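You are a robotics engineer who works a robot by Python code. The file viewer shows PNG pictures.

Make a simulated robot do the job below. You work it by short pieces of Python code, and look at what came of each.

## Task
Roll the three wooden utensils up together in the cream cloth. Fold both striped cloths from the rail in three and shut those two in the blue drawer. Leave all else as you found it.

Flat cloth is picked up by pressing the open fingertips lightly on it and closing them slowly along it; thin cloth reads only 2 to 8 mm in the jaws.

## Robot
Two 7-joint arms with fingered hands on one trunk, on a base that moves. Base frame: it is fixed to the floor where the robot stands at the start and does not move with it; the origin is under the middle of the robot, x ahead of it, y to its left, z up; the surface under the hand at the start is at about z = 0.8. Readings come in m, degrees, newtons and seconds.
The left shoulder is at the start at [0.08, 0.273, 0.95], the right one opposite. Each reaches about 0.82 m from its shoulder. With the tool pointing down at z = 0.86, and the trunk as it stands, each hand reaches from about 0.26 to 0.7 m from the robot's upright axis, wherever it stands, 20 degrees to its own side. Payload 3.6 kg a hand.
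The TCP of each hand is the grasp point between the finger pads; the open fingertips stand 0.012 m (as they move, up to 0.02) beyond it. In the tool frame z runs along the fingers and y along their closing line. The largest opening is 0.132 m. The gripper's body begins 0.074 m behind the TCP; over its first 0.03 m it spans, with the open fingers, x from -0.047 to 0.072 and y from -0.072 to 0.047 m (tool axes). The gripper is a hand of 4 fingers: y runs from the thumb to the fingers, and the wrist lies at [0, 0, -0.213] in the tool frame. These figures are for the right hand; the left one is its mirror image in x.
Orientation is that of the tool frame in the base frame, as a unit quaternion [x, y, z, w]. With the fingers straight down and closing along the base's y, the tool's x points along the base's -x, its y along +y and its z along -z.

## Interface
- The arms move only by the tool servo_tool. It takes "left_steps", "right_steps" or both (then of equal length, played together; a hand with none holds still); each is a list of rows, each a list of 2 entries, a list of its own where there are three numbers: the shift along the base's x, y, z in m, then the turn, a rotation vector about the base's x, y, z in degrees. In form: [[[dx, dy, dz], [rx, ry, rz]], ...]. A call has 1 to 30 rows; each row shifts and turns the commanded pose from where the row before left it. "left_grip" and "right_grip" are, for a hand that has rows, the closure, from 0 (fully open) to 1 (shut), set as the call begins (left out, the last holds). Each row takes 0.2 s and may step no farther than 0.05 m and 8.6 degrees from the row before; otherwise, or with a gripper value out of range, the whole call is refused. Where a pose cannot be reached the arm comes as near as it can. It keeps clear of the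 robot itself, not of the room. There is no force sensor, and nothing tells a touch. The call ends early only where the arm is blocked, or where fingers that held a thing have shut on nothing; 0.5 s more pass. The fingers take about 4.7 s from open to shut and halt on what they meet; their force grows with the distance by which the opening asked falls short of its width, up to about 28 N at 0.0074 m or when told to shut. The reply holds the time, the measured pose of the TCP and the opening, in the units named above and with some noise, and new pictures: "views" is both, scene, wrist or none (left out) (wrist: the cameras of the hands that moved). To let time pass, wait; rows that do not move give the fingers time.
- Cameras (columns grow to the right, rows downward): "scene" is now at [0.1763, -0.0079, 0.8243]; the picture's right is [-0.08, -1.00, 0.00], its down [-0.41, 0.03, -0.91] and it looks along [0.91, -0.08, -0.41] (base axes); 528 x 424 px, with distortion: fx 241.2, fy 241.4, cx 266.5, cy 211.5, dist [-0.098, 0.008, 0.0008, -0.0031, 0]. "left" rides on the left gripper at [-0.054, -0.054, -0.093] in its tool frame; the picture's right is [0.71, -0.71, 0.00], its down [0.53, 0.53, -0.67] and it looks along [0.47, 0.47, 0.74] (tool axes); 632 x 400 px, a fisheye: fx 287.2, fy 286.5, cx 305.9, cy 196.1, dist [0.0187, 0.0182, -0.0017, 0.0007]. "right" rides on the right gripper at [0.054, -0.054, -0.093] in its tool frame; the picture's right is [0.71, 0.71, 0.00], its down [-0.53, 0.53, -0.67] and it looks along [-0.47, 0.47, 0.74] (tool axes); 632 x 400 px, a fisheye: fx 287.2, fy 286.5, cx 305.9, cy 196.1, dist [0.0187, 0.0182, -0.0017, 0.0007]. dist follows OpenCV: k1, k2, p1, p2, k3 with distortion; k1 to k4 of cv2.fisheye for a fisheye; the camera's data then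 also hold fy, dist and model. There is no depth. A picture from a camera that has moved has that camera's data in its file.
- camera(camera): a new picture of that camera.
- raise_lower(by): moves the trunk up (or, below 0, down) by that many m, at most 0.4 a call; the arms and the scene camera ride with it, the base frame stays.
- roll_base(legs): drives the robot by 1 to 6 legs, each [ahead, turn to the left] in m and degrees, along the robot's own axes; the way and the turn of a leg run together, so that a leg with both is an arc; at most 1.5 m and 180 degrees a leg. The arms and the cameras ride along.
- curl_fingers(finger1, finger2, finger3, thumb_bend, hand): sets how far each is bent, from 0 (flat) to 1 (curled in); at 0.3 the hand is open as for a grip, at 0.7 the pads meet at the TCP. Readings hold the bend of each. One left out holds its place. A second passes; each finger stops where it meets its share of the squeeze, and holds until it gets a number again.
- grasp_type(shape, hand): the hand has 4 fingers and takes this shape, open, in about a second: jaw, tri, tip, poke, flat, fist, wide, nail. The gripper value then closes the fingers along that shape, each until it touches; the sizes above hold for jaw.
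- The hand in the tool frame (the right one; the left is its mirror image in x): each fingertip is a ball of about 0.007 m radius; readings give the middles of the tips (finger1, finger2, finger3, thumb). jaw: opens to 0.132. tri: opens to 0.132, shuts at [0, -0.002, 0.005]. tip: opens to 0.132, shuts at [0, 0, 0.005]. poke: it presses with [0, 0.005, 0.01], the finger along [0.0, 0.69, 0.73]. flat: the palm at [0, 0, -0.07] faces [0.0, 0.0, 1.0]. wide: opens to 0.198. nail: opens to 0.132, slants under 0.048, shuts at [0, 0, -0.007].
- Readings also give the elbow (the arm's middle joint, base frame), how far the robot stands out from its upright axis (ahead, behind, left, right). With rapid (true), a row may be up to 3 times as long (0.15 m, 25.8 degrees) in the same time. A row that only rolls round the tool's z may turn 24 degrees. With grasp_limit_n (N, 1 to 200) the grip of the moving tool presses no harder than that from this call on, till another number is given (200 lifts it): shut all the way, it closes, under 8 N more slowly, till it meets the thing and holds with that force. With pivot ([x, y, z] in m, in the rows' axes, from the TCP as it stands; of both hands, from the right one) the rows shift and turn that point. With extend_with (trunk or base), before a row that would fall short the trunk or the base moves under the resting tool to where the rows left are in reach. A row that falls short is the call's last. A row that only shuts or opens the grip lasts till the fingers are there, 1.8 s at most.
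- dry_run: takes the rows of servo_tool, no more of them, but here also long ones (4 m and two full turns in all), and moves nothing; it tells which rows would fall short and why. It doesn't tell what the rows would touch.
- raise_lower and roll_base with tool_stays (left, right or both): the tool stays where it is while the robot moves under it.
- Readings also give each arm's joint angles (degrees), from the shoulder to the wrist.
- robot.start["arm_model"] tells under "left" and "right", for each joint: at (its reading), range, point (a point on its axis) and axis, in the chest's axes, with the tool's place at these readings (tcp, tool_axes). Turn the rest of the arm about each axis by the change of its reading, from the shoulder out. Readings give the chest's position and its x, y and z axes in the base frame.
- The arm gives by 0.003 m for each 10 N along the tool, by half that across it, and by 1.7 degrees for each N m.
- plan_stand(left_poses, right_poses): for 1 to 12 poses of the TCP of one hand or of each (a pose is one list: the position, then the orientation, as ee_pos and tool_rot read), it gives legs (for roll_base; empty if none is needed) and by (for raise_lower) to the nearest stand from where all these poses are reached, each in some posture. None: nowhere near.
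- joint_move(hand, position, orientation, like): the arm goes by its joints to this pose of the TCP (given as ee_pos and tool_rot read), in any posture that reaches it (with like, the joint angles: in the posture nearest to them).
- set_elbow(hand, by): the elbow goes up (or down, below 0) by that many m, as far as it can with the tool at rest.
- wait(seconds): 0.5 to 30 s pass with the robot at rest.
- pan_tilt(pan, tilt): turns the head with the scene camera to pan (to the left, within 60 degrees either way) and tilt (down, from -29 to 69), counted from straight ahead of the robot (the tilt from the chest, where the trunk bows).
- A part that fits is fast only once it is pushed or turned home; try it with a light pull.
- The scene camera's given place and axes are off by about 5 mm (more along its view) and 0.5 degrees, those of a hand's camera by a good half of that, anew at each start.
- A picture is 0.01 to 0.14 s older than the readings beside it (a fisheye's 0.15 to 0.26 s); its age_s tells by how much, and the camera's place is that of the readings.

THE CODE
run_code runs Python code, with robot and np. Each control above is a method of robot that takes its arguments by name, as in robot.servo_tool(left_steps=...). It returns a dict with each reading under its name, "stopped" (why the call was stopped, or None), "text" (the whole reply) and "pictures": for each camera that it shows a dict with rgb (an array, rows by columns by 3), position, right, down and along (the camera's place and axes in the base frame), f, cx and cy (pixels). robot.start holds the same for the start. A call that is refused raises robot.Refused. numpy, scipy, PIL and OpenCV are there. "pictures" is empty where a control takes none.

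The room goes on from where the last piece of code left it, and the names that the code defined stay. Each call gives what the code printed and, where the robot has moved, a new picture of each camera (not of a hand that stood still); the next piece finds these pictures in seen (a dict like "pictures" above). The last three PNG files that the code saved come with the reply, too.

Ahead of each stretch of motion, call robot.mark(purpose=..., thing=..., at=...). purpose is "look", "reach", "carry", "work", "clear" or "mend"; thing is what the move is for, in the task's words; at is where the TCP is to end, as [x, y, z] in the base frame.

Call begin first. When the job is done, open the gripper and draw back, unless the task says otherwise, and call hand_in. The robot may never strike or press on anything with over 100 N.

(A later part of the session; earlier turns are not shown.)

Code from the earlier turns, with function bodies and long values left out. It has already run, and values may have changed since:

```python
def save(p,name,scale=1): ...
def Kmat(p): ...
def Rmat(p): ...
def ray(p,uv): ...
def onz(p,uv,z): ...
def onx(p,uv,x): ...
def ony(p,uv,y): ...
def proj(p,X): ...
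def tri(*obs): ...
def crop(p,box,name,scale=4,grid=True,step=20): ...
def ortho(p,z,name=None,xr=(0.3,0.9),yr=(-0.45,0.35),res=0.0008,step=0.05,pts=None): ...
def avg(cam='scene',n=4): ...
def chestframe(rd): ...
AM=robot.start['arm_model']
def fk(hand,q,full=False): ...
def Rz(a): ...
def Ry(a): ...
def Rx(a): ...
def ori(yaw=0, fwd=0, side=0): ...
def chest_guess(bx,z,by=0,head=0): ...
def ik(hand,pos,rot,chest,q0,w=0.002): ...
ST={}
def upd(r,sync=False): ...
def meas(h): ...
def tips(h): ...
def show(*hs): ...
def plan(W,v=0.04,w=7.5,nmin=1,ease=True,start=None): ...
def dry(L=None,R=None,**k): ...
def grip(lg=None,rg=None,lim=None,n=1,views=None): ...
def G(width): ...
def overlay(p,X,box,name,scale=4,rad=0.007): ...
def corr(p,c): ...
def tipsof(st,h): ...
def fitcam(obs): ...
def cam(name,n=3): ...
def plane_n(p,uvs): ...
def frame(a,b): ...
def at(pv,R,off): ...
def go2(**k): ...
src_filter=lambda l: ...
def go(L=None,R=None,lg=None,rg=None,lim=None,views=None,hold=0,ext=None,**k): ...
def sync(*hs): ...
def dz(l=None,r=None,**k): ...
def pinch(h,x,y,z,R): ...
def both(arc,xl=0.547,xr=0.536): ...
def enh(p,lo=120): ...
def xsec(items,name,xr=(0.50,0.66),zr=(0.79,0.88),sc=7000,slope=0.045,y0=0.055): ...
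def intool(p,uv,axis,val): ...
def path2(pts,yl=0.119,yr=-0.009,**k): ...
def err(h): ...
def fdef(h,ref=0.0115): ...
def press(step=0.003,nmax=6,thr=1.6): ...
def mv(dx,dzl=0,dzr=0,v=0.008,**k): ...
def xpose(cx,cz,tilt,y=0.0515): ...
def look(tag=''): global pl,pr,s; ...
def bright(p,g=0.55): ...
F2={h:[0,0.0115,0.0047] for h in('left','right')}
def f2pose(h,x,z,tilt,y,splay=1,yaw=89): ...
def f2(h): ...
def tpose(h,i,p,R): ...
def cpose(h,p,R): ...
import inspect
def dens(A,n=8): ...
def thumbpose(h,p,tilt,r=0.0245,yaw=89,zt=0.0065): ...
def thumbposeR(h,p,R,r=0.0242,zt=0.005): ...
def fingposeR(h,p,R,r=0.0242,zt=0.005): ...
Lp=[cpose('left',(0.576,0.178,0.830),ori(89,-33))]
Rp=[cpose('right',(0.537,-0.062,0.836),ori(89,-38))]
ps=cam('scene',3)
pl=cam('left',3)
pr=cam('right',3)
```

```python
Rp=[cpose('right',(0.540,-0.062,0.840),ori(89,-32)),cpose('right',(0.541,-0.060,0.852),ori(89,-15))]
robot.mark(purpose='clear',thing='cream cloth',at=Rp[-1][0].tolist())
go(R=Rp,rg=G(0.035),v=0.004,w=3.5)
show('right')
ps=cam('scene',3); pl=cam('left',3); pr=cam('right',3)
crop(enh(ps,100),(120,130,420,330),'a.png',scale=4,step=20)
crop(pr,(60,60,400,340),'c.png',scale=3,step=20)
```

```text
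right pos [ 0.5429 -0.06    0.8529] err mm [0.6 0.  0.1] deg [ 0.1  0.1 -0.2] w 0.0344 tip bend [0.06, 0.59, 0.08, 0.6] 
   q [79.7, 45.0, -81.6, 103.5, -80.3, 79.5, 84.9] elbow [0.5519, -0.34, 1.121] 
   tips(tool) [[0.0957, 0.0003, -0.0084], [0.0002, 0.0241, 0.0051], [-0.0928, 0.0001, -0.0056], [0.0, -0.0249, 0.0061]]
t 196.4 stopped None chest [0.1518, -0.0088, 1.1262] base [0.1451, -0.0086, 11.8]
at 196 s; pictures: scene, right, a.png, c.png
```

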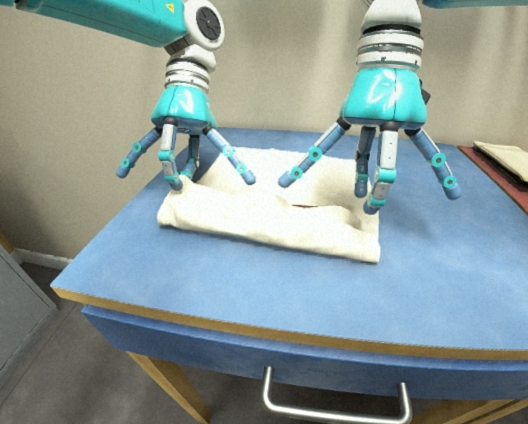

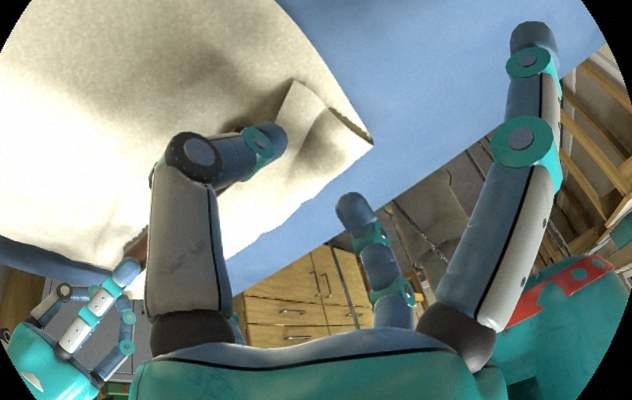

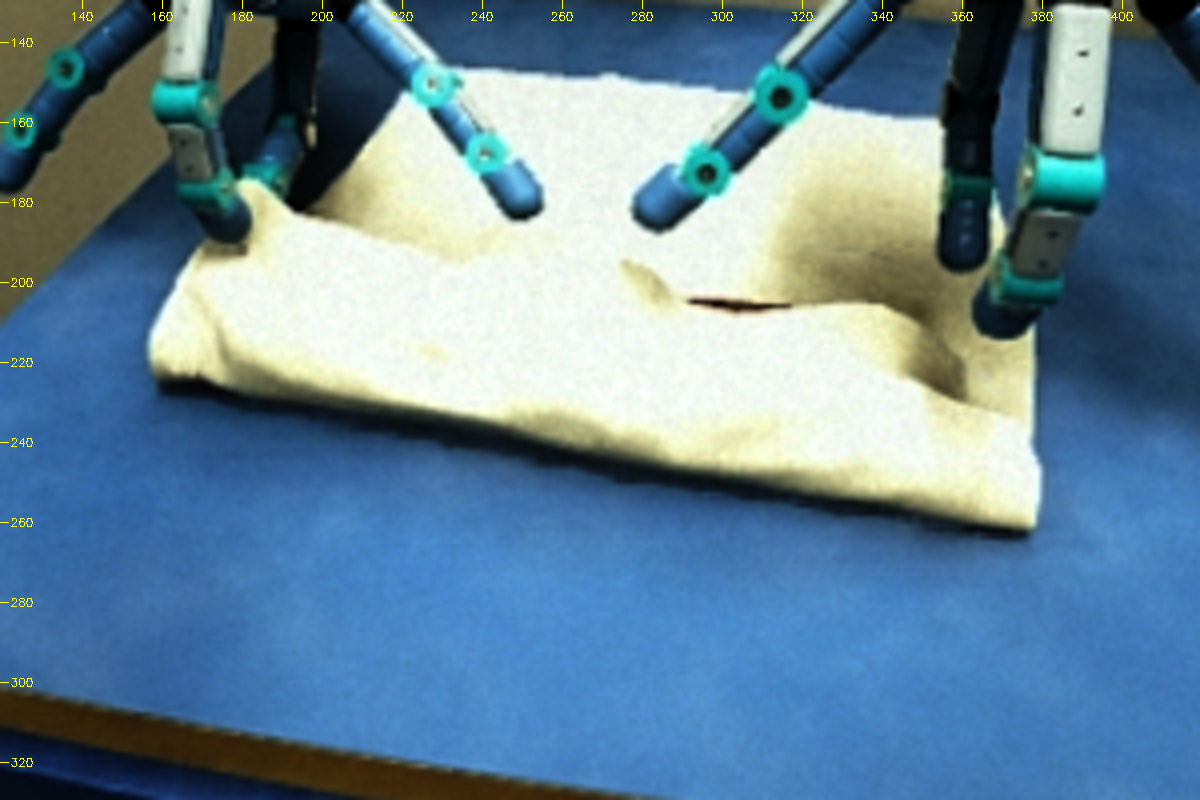

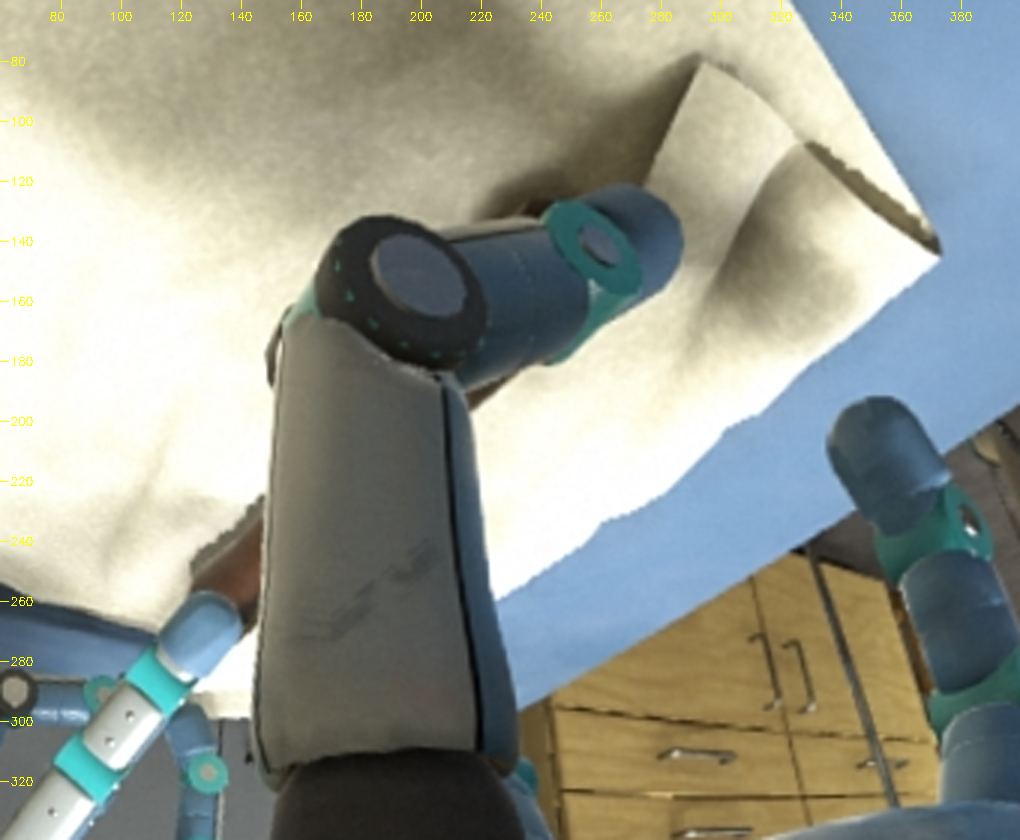

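```python
ortho(enh(ps,130),0.823,'o.png',xr=(0.44,0.66),yr=(-0.12,0.22),res=0.0003,step=0.02)
ortho(enh(pr,130),0.819,'o2.png',xr=(0.44,0.66),yr=(-0.12,0.22),res=0.0003,step=0.02)
ortho(ps,0.803,'o3.png',xr=(0.44,0.84),yr=(-0.16,0.24),res=0.0005,step=0.02)
```

```text
at 196 s; pictures: o.png, o2.png, o3.png
```

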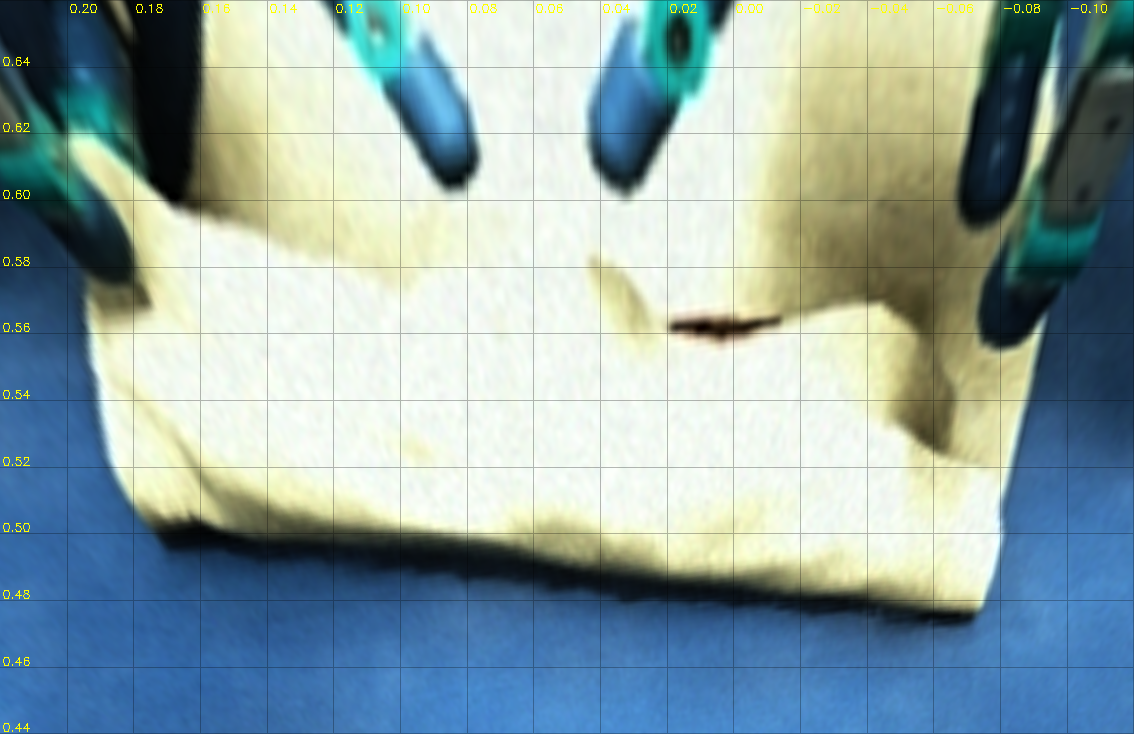

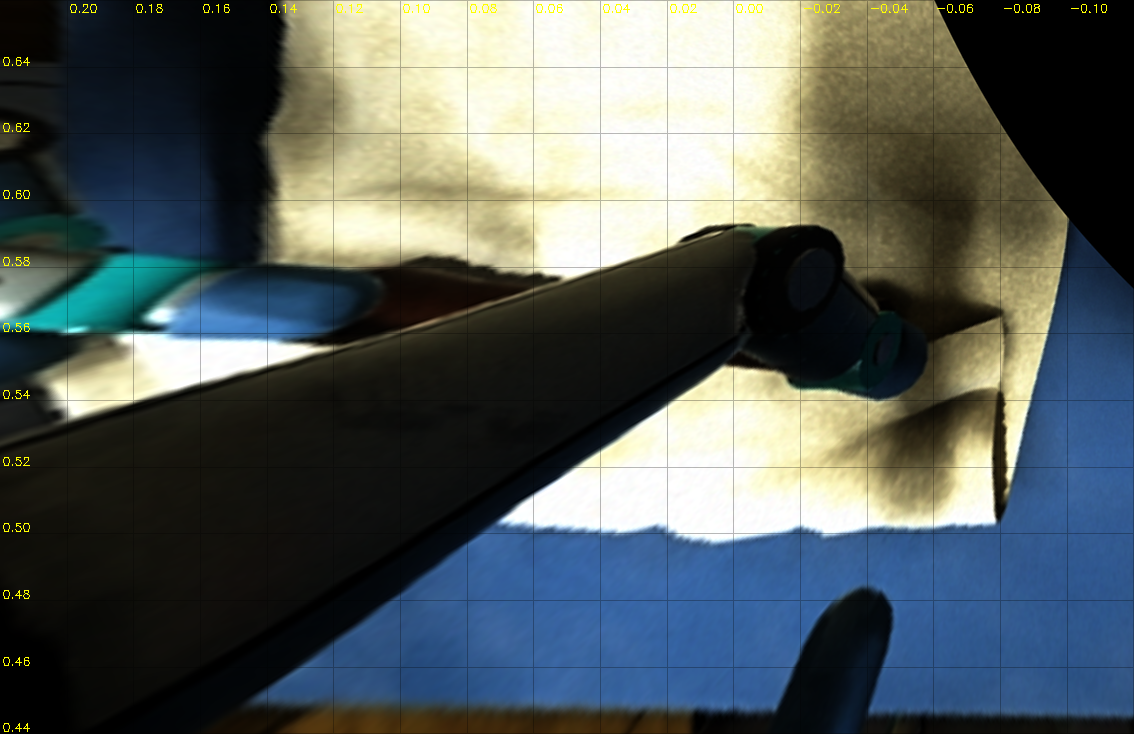

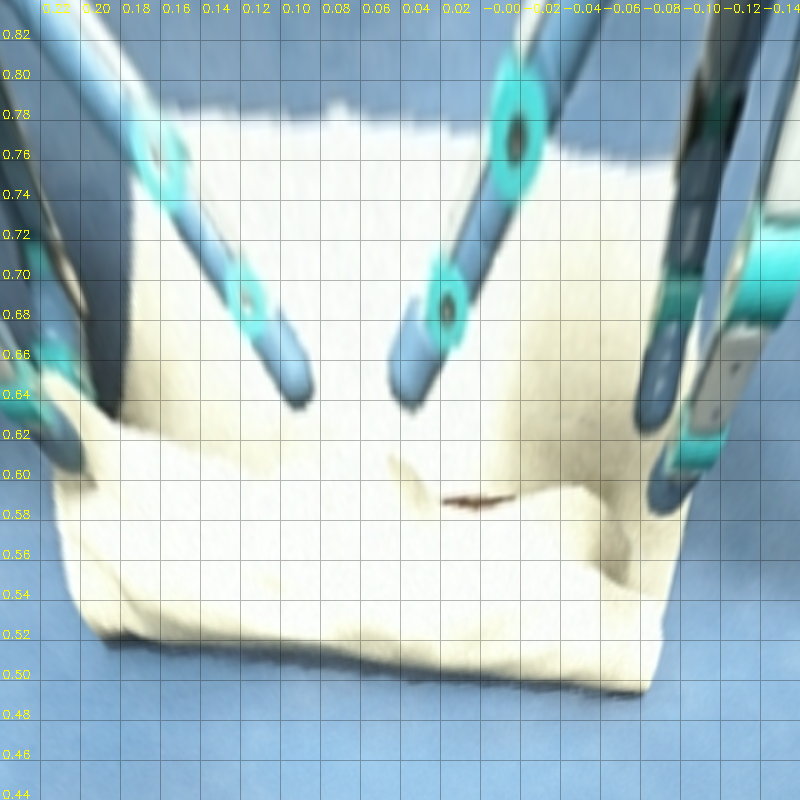

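```python
ps=cam('scene',8); pl=cam('left',8); pr=cam('right',8)
crop(enh(ps,170),(220,170,390,270),'a.png',scale=7,step=10)
crop(enh(pl,60),(400,200,520,340),'b.png',scale=7,step=10)
crop(enh(pr,100),(90,100,300,300),'c.png',scale=5,step=10)
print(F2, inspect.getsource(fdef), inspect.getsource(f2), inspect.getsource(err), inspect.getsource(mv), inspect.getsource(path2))
```

```text
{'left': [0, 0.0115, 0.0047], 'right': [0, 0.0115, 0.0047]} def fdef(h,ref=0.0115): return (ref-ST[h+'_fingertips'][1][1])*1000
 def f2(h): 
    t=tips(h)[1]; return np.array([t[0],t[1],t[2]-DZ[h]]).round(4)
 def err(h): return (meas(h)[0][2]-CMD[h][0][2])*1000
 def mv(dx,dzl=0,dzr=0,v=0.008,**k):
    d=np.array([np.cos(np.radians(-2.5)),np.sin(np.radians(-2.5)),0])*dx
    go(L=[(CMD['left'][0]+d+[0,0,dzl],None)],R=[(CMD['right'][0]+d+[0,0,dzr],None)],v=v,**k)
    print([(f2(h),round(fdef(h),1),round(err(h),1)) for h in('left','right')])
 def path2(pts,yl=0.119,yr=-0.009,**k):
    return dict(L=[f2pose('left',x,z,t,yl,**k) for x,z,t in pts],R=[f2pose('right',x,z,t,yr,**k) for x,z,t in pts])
at 196 s; pictures: a.png, b.png, c.png
```

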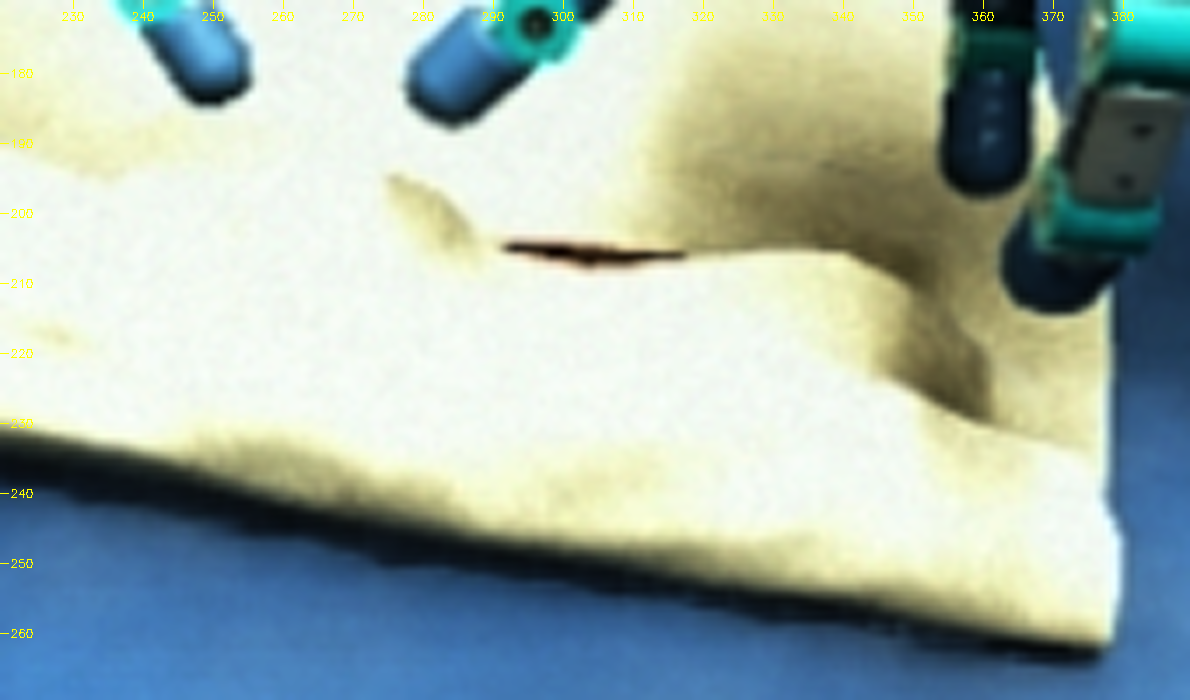

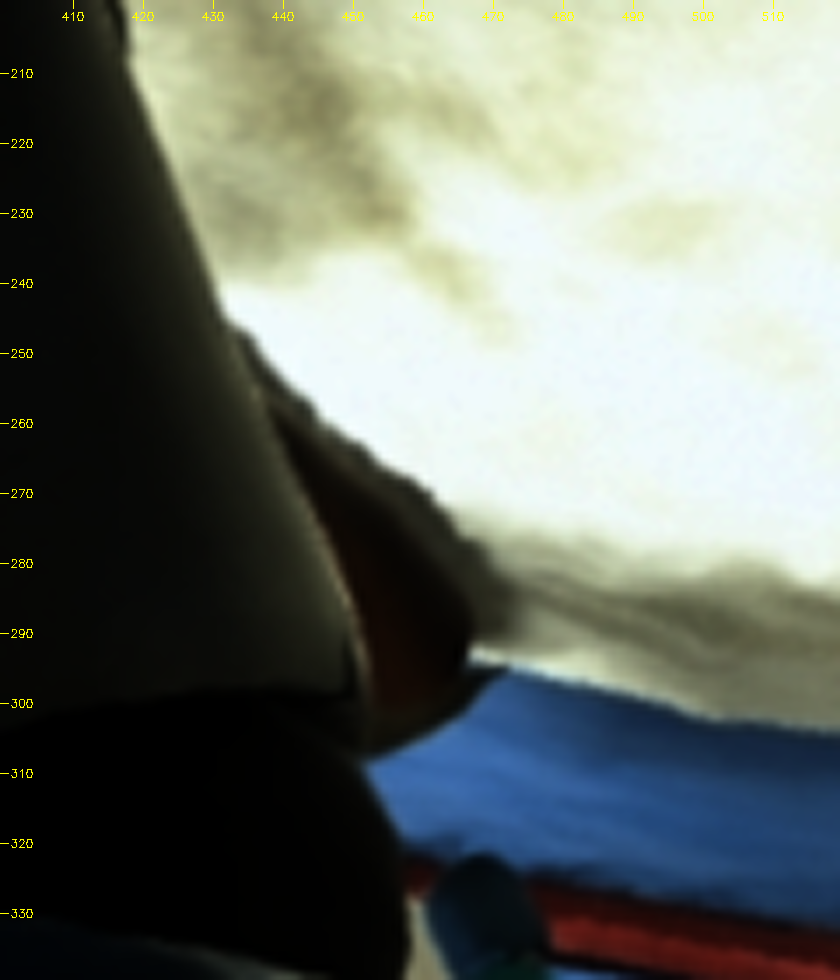

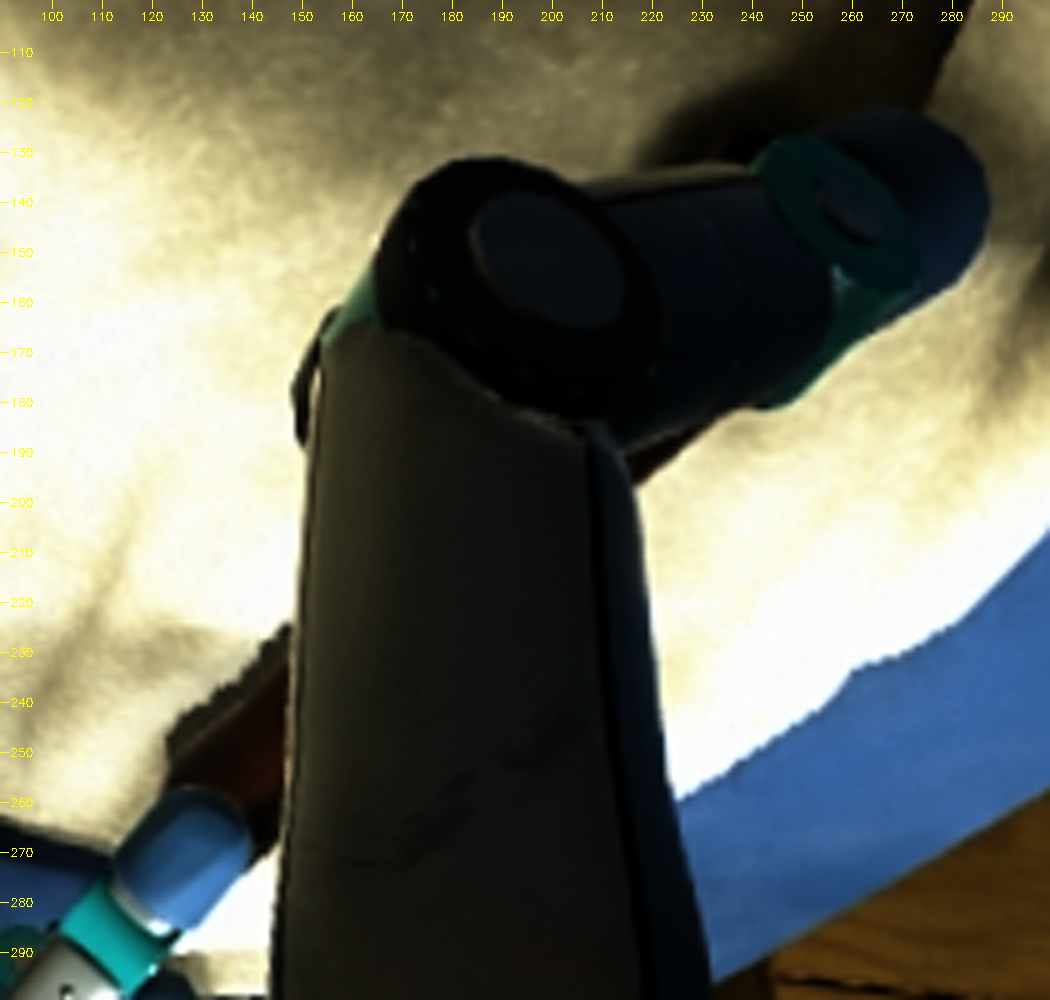

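```python
Rq=ori(86,0)
print(dry(L=[(np.array([0.748,0.155,0.813]),Rq)],R=[(np.array([0.727,-0.09,0.809]),Rq)])['text'])
print(robot.plan_stand(left_poses=[[0.75,0.155,0.813]+Rq.as_quat().tolist()],right_poses=[[0.73,-0.09,0.809]+Rq.as_quat().tolist()])['text'])
```

```text
rows 7 left hand would fall short: row 4, 5, 6, 7 (row 4: the arm is stretched; short by 0.034 m and 6.0 degrees; the last pose is in reach with the trunk moved by -0.15 m; with extend_with the robot looks for a place from which the rows are in reach)
left fingertips at the last pose, as now bent (base frame): [[0.754, 0.249, 0.822], [0.738, 0.155, 0.812], [0.741, 0.058, 0.824], [0.751, 0.154, 0.811]]
right fingertips at the last pose, as now bent (base frame): [[0.721, -0.186, 0.818], [0.703, -0.088, 0.804], [0.734, 0.003, 0.815], [0.752, -0.092, 0.803]]
left hand would fall short: row 4, 5, 6, 7 (row 4: the arm is stretched; short by 0.034 m and 6.0 degrees; the last pose is in reach with the trunk moved by -0.15 m; with extend_with the robot looks for a place from which the rows are in reach)
left fingertips at the last pose, as now bent (base frame): [[0.754, 0.249, 0.822], [0.738, 0.155, 0.812], [0.741, 0.058, 0.824], [0.751, 0.154, 0.811]]
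right fingertips at the last pose, as now bent (base frame): [[0.721, -0.186, 0.818], [0.703, -0.088, 0.804], [0.734, 0.003, 0.815], [0.752, -0.092, 0.803]]
legs: [[0.0, -45.0], [0.1061, 0.0], [0.0, 45.0]]
by: -0.1
at 196 s; pictures: scene
```

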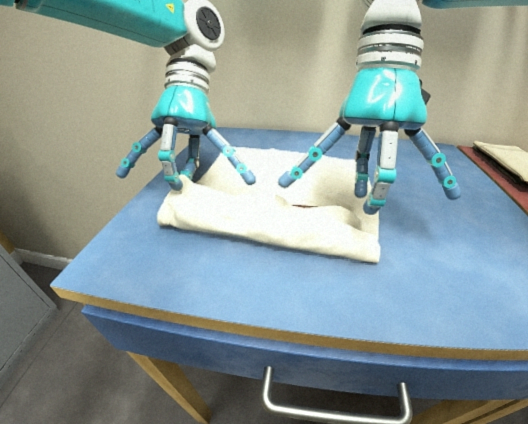

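```python
print([k for k in ST.keys()])
cp=np.array(ST['chest'][0]) if 0 else None
qL=ST['left_joints'] if 'left_joints' in ST else None
print({k:ST[k] for k in ST if 'chest' in k or 'joint' in k})
```

```text
['stopped', 'time_s', 'left_ee_pos', 'left_tool_rot', 'left_grip_width', 'left_shape', 'left_bend', 'left_fingertips', 'left_joint angles', 'left_elbow', 'right_ee_pos', 'right_tool_rot', 'right_grip_width', 'right_shape', 'right_bend', 'right_fingertips', 'right_joint angles', 'right_elbow', "right joints allow a turn about the tool's z of", 'trunk travel left (down, up)', 'robot x, y, heading', 'stands out', 'chest position', 'chest axes', 'head pan, tilt']
{'left_joint angles': [88.4, 13.6, -98.4, 41.5, -57.5, 98.5, 28.3], 'right_joint angles': [79.7, 45.0, -81.6, 103.5, -80.3, 79.5, 84.9], "right joints allow a turn about the tool's z of": [90.0, -250.0], 'chest position': [0.1518, -0.0088, 1.1262], 'chest axes': [[0.9781, 0.2049, -0.0377], [-0.205, 0.9788, 0.0], [0.037, 0.0077, 0.9993]]}
at 196 s; pictures: none, as the robot has not moved
```

```python
qL=[80,15,-90,50,-80,90,40]; qR=[80,17,-76,50,-80,90,60]
for head in (2,0,-2,-4):
  for z in (1.126,1.08,1.04,1.0):
    ch=chest_guess(0.145,z,-0.0086,head)
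    ch=(ch[0]-Rz(head).apply([0.008,0,0]),ch[1])
    a=ik('left',[0.75,0.155,0.813],Rq,ch,qL); b=ik('right',[0.73,-0.09,0.809],Rq,ch,qR)
    print(head,z,ch[0].round(3),'L',a[0].round(0),round(a[1],4),round(a[2],1),'R',b[0].round(0),round(b[1],4),round(b[2],1))
print(AM['left']['range'])
```

```text
2 1.126 [ 0.152 -0.008  1.126] L [ 85.  18. -86.  34. -83.  76.  25.] 0.0 0.0 R [ 83.  19. -80.  46. -91.  77.  48.] 0.0 0.0
2 1.08 [ 0.157 -0.008  1.08 ] L [ 89.  25. -85.  44. -83.  79.  31.] 0.0 0.0 R [ 87.  24. -78.  53. -91.  82.  52.] 0.0 0.0
2 1.04 [ 0.163 -0.008  1.04 ] L [ 94.  29. -83.  50. -83.  83.  33.] 0.0 0.0 R [ 91.  27. -76.  58. -90.  86.  55.] 0.0 0.0
2 1.0 [ 0.168 -0.008  1.   ] L [ 98.  32. -81.  54. -82.  87.  35.] 0.0 0.0 R [ 95.  30. -74.  61. -88.  90.  57.] 0.0 0.0
0 1.126 [ 0.152 -0.009  1.126] L [ 84.  24. -86.  42. -84.  75.  30.] 0.0 0.0 R [ 84.  14. -81.  39. -90.  77.  45.] 0.0 0.0
0 1.08 [ 0.157 -0.009  1.08 ] L [ 88.  29. -84.  50. -84.  79.  34.] 0.0 0.0 R [ 88.  20. -79.  48. -90.  82.  49.] 0.0 0.0
0 1.04 [ 0.163 -0.009  1.04 ] L [ 93.  33. -82.  55. -83.  83.  36.] 0.0 0.0 R [ 92.  23. -76.  53. -89.  86.  52.] 0.0 0.0
0 1.0 [ 0.168 -0.009  1.   ] L [ 97.  36. -81.  59. -82.  86.  38.] 0.0 0.0 R [ 96.  26. -74.  57. -88.  89.  54.] 0.0 0.0
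-2 1.126 [ 0.152 -0.009  1.126] L [ 83.  29. -86.  48. -85.  75.  33.] 0.0 0.0 R [ 85.   8. -81.  30. -89.  78.  40.] 0.0 0.0
-2 1.08 [ 0.157 -0.009  1.08 ] L [ 87.  34. -84.  55. -84.  79.  37.] 0.0 0.0 R [ 89.  15. -79.  42. -89.  82.  46.] 0.0 0.0
-2 1.04 [ 0.163 -0.009  1.04 ] L [ 92.  37. -82.  60. -84.  82.  39.] 0.0 0.0 R [ 93.  19. -77.  48. -89.  86.  49.] 0.0 0.0
-2 1.0 [ 0.168 -0.009  1.   ] L [ 96.  40. -80.  63. -83.  86.  40.] 0.0 0.0 R [ 98.  22. -75.  52. -88.  89.  51.] 0.0 0.0
-4 1.126 [ 0.152 -0.009  1.126] L [ 82.  33. -86.  54. -85.  74.  36.] 0.0 0.0 R [ 88.  -2. -86.  11. -81.  77.  29.] 0.0005 0.2
-4 1.08 [ 0.157 -0.009  1.08 ] L [ 86.  38. -84.  60. -85.  78.  39.] 0.0 0.0 R [ 91.  10. -79.  34. -89.  82.  42.] 0.0 0.0
-4 1.04 [ 0.163 -0.01   1.04 ] L [ 91.  41. -82.  64. -84.  82.  41.] 0.0 0.0 R [ 95.  14. -77.  41. -88.  85.  46.] 0.0 0.0
-4 1.0 [ 0.168 -0.01   1.   ] L [ 95.  44. -80.  67. -83.  86.  42.] 0.0 0.0 R [ 99.  18. -75.  46. -87.  89.  48.] 0.0 0.0
[[-66.0, 170.0], [-23.0, 147.0], [-147.0, 147.0], [2.0, 144.0], [-164.0, 164.0], [-115.0, 115.0], [-172.0, 172.0]]
at 196 s; pictures: none, as the robot has not moved
```

```python
robot.mark(purpose='reach',thing='cream cloth (far edge)',at=[0.74,0.155,0.813])
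r=robot.roll_base(legs=[[0,-11.3]],tool_stays='both'); upd(r,True)
print(r['text'][:300]); show('left','right')
```

```text
time_s: 199.1
left_ee_pos: [0.5791, 0.176, 0.8348]
left_tool_rot: [-0.671, 0.684, 0.202, -0.203]
left_grip_width: 0.0801
left_shape: fingers
left_bend: [0.08, 0.7, 0.04, 0.71]
left_fingertips: [[-0.0954, 0.0004, -0.0087], [0.0006, 0.0091, 0.0015], [0.0966, 0.0008, -0.0117], [0.0, -0.0027, 0.0017]]
l
left pos [0.5791 0.176  0.8348] err mm [0. 0. 0.] deg [0. 0. 0.] w 0.0801 fingers bend [0.08, 0.7, 0.04, 0.71] 
   q [86.3, 34.3, -98.4, 67.2, -55.9, 89.7, 40.8] elbow [0.494, 0.35, 1.1291] 
   tips(tool) [[-0.0954, 0.0004, -0.0087], [0.0006, 0.0091, 0.0015], [0.0966, 0.0008, -0.0117], [0.0, -0.0027, 0.0017]]
right pos [ 0.5418 -0.0612  0.8527] err mm [0. 0. 0.] deg [0. 0. 0.] w 0.0344 tip bend [0.06, 0.59, 0.09, 0.6] 
   q [83.1, 31.2, -81.6, 90.3, -79.6, 83.6, 75.1] elbow [0.5008, -0.328, 1.1139] 
   tips(tool) [[0.0957, 0.0003, -0.0084], [0.0002, 0.0241, 0.0051], [-0.0914, 0.0002, -0.0053], [0.0, -0.0249, 0.0061]]
t 199.1 stopped None chest [0.1515, 0.0017, 1.1261] base [0.1414, -0.0004, 0.5]
at 199 s; pictures: scene
```

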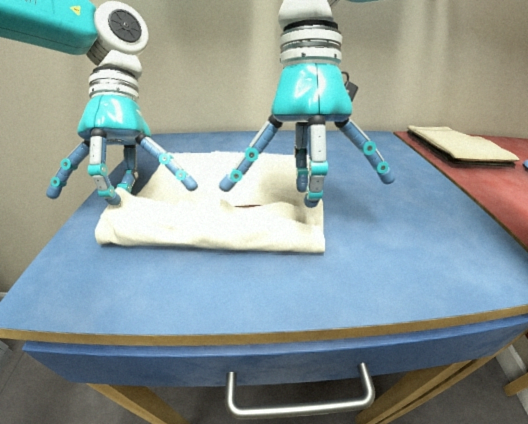

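```python
Lp=[cpose('left',(0.582,0.176,0.831),ori(89,-32)),cpose('left',(0.612,0.174,0.833),ori(88,-24)),cpose('left',(0.68,0.165,0.848),ori(87,-10)),cpose('left',(0.745,0.152,0.828),Rq)]
Rp=[cpose('right',(0.546,-0.062,0.853),ori(89,-14)),cpose('right',(0.58,-0.067,0.856),ori(88,-11)),cpose('right',(0.66,-0.08,0.852),ori(87,-5)),cpose('right',(0.725,-0.089,0.828),Rq)]
print(dry(L=Lp,R=Rp)['text'][:100])
robot.mark(purpose='reach',thing='cream cloth (far edge)',at=Lp[-1][0].tolist())
go(L=Lp,R=Rp,lg=G(0.035),v=[0.002,0.012,0.03,0.025],w=6)
show('left','right')
ps=cam('scene',3); pl=cam('left',3); pr=cam('right',3)
T=tips('left'); ortho(pl,0.803,'o.png',xr=(0.66,0.84),yr=(0.06,0.24),res=0.0003,step=0.02,pts=[T[1],T[3]])
T=tips('right'); ortho(pr,0.799,'o2.png',xr=(0.64,0.82),yr=(-0.18,0.0),res=0.0003,step=0.02,pts=[T[1],T[3]])
crop(enh(ps,100),(70,120,370,280),'a.png',scale=4,step=20)
```

```text
rows 7 every row is in reach
left fingertips at the last pose, as now bent (base frame): [[0.752, 0.247, 0.841], [0.735, 0.153, 0.832], [0.738, 0.056, 0.844], [0.748, 0.152, 0.831]]
right fingertips at the last pose, as now bent (base frame): [[0.718, -0.185, 0.838], [0.701, -0.087, 0.824], [0.732, 0.003, 0.835], [0.75, -0.091, 0.823]]
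every row is in reach
left fingertips at the last pose, as now bent (base frame): [[0.752, 0.247, 0.
left pos [0.7454 0.1522 0.8324] err mm [ 0.4  0.2 -0.6] deg [-0.2  0.2 -0.1] w 0.0353 tip bend [0.09, 0.59, 0.06, 0.59] 
   q [89.2, 23.5, -97.5, 44.3, -72.1, 72.1, 30.9] elbow [0.502, 0.2891, 1.127] 
   tips(tool) [[-0.092, -0.0005, -0.0059], [-0.0001, 0.0242, 0.0052], [0.0957, 0.0003, -0.0102], [0.0003, -0.0249, 0.0059]]
right pos [ 0.725  -0.0893  0.8289] err mm [ 0.  -0.3 -0.1] deg [-0.  -0.2  0.1] w 0.0344 tip bend [0.06, 0.59, 0.09, 0.6] 
   q [84.6, 20.0, -82.8, 48.5, -88.0, 77.8, 48.9] elbow [0.504, -0.2679, 1.1029] 
   tips(tool) [[0.0957, 0.0003, -0.0084], [0.0002, 0.0241, 0.0051], [-0.0914, 0.0002, -0.0053], [0.0, -0.0249, 0.0061]]
t 202.1 stopped None chest [0.1519, 0.0018, 1.1261] base [0.1414, -0.0004, 0.5]
at 202 s; pictures: scene, right, left, o.png, o2.png, a.png
```

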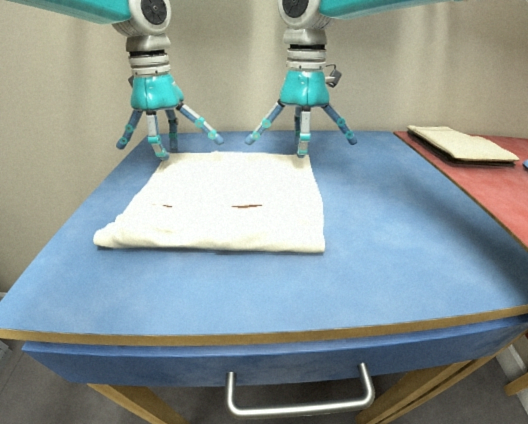

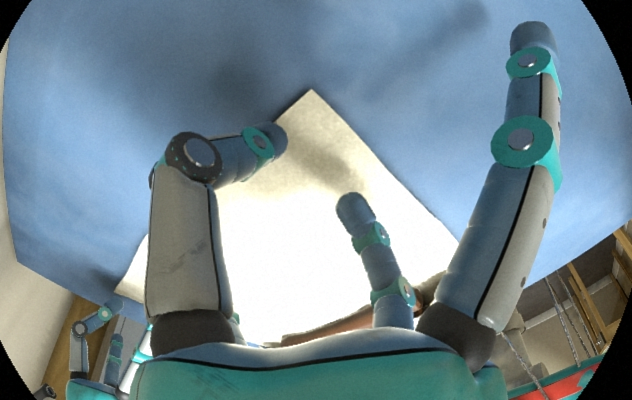

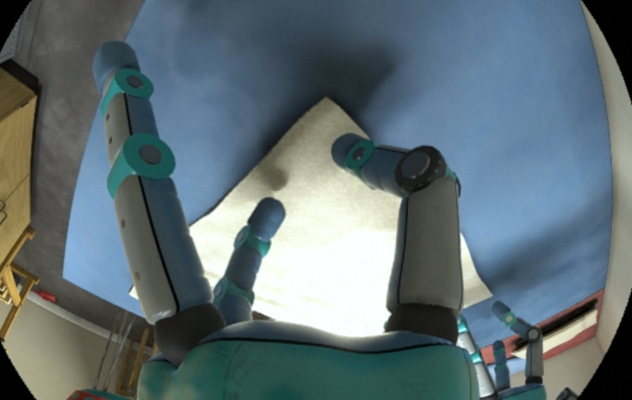

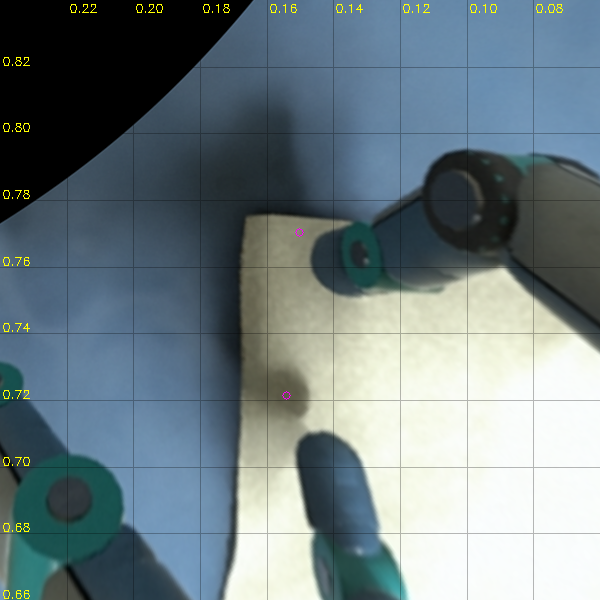

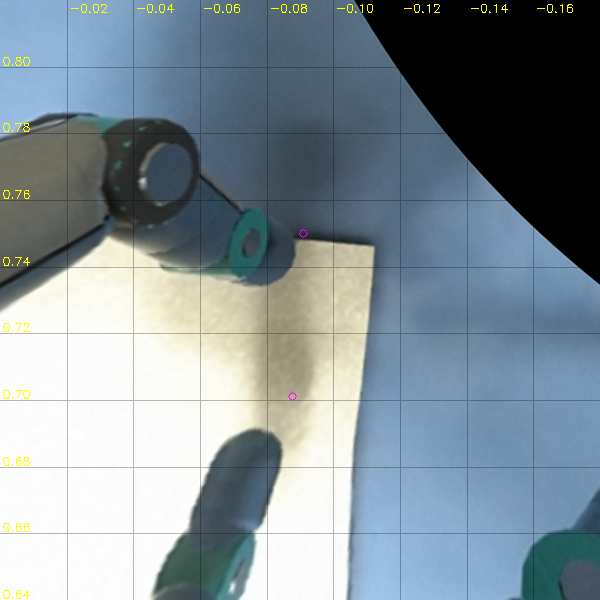

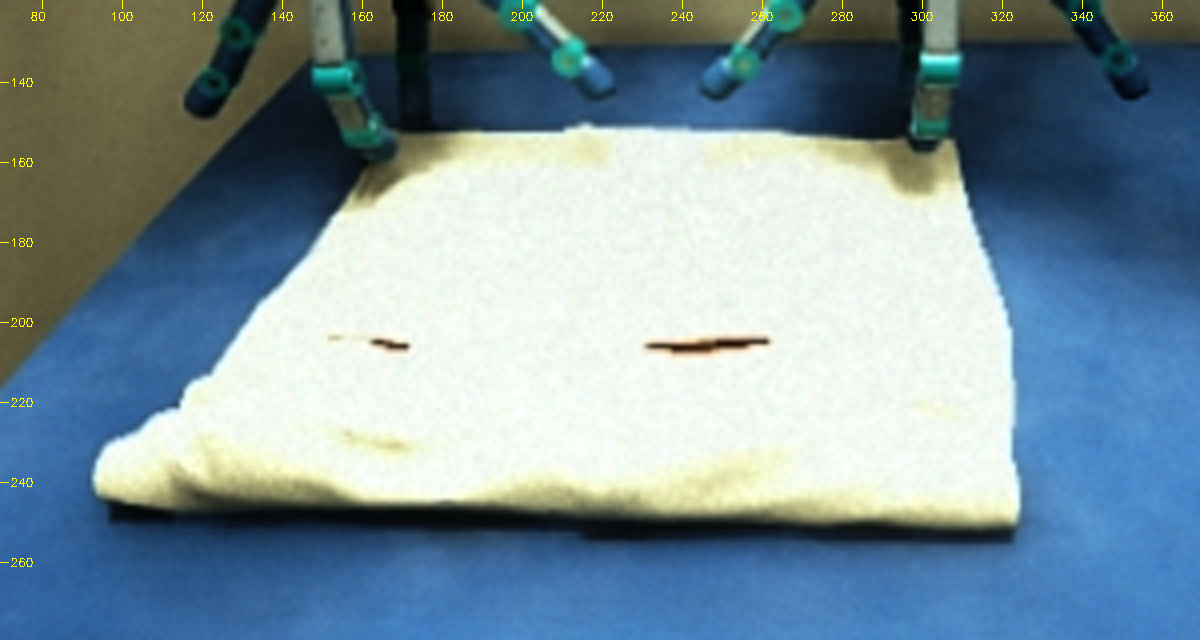

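```python
robot.mark(purpose='reach',thing='cream cloth (far edge)',at=[0.7425,0.150,0.8132])
go(L=[(np.array([0.7425,0.150,0.822]),Rq),(np.array([0.7425,0.150,0.8132]),Rq)],R=[(np.array([0.715,-0.091,0.818]),Rq),(np.array([0.715,-0.091,0.8093]),Rq)],v=[0.009,0.005],hold=1)
print(err('left'),err('right'),meas('left')[0],meas('right')[0])
```

```text
3.0999999999999917 0.10000000000010001 [0.7437 0.1497 0.8163] [ 0.7148 -0.0909  0.8094]
at 204 s; pictures: scene, right, left
```

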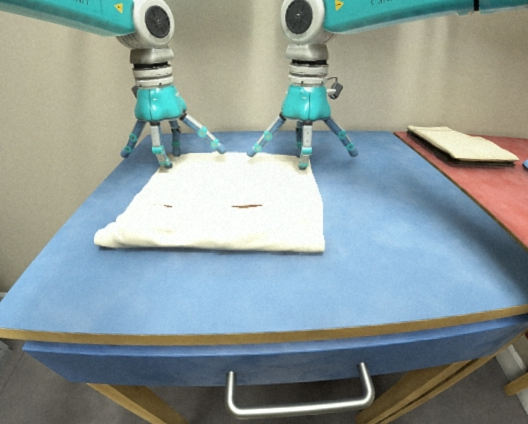

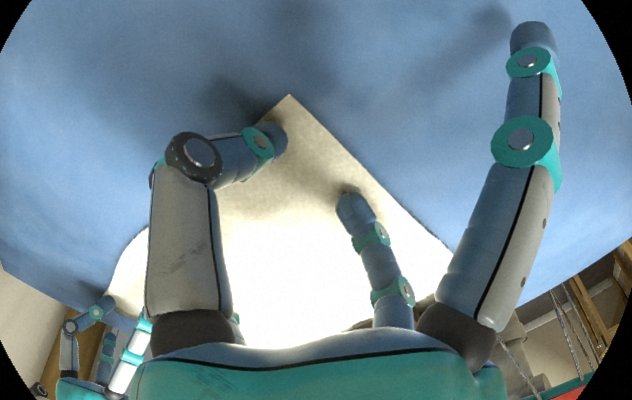

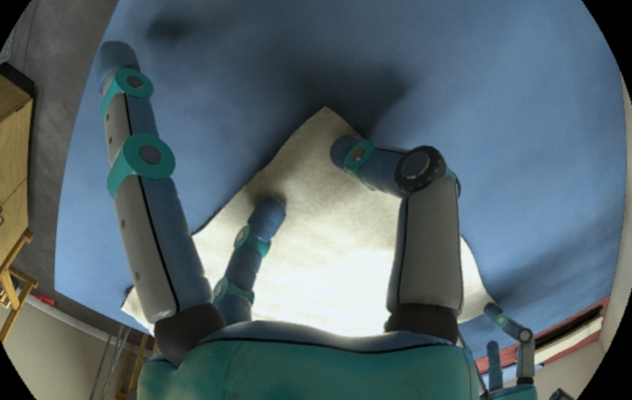

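```python
dz(0.0007,-0.0025)
print(err('left'),err('right'))
if err('right')<1.2:
    dz(None,-0.002); print(err('left'),err('right'))
grip(lg=1.0,rg=1.0,lim=15)
show('left','right')
ps=cam('scene',3); pl=cam('left',3); pr=cam('right',3)
crop(pr,(200,60,440,260),'c.png',scale=4,step=20); crop(pl,(190,60,430,260),'b.png',scale=4,step=20)
ortho(enh(ps,60),0.803,'o3.png',xr=(0.44,0.84),yr=(-0.16,0.24),res=0.0005,step=0.02)
```

```text
{'left': ([0.7432, 0.1497, 0.8165], np.float64(2.6)), 'right': ([0.7151, -0.0907, 0.8089], np.float64(2.1))}
2.5999999999999357 2.0999999999999908
left pos [0.7428 0.1493 0.8178] err mm [ 0.3 -0.7  3.9] deg [-0.2 -0.1  0. ] w 0.0 tip bend [0.16, 0.69, 0.16, 0.7] 
   q [87.8, 22.4, -97.8, 43.3, -72.6, 70.8, 31.0] elbow [0.5011, 0.2851, 1.118] 
   tips(tool) [[-0.0858, -0.0005, -0.0009], [0.0001, 0.0066, 0.0071], [0.0872, 0.0, -0.0024], [0.0001, -0.0063, 0.0059]]
right pos [ 0.7145 -0.0905  0.8106] err mm [-0.5  0.5  3.8] deg [ 0.1 -0.1  0.1] w 0.0 tip bend [0.15, 0.68, 0.15, 0.7] 
   q [82.7, 20.9, -83.7, 51.8, -89.1, 75.9, 51.0] elbow [0.5019, -0.2761, 1.0941] 
   tips(tool) [[0.0871, 0.0001, -0.0035], [-0.0002, 0.0074, 0.0073], [-0.0865, 0.0, -0.0012], [0.0004, -0.0059, 0.0063]]
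t 206.8 stopped None chest [0.1503, 0.0018, 1.126] base [0.1414, -0.0004, 0.5]
at 207 s; pictures: scene, right, left, c.png, b.png, o3.png
```

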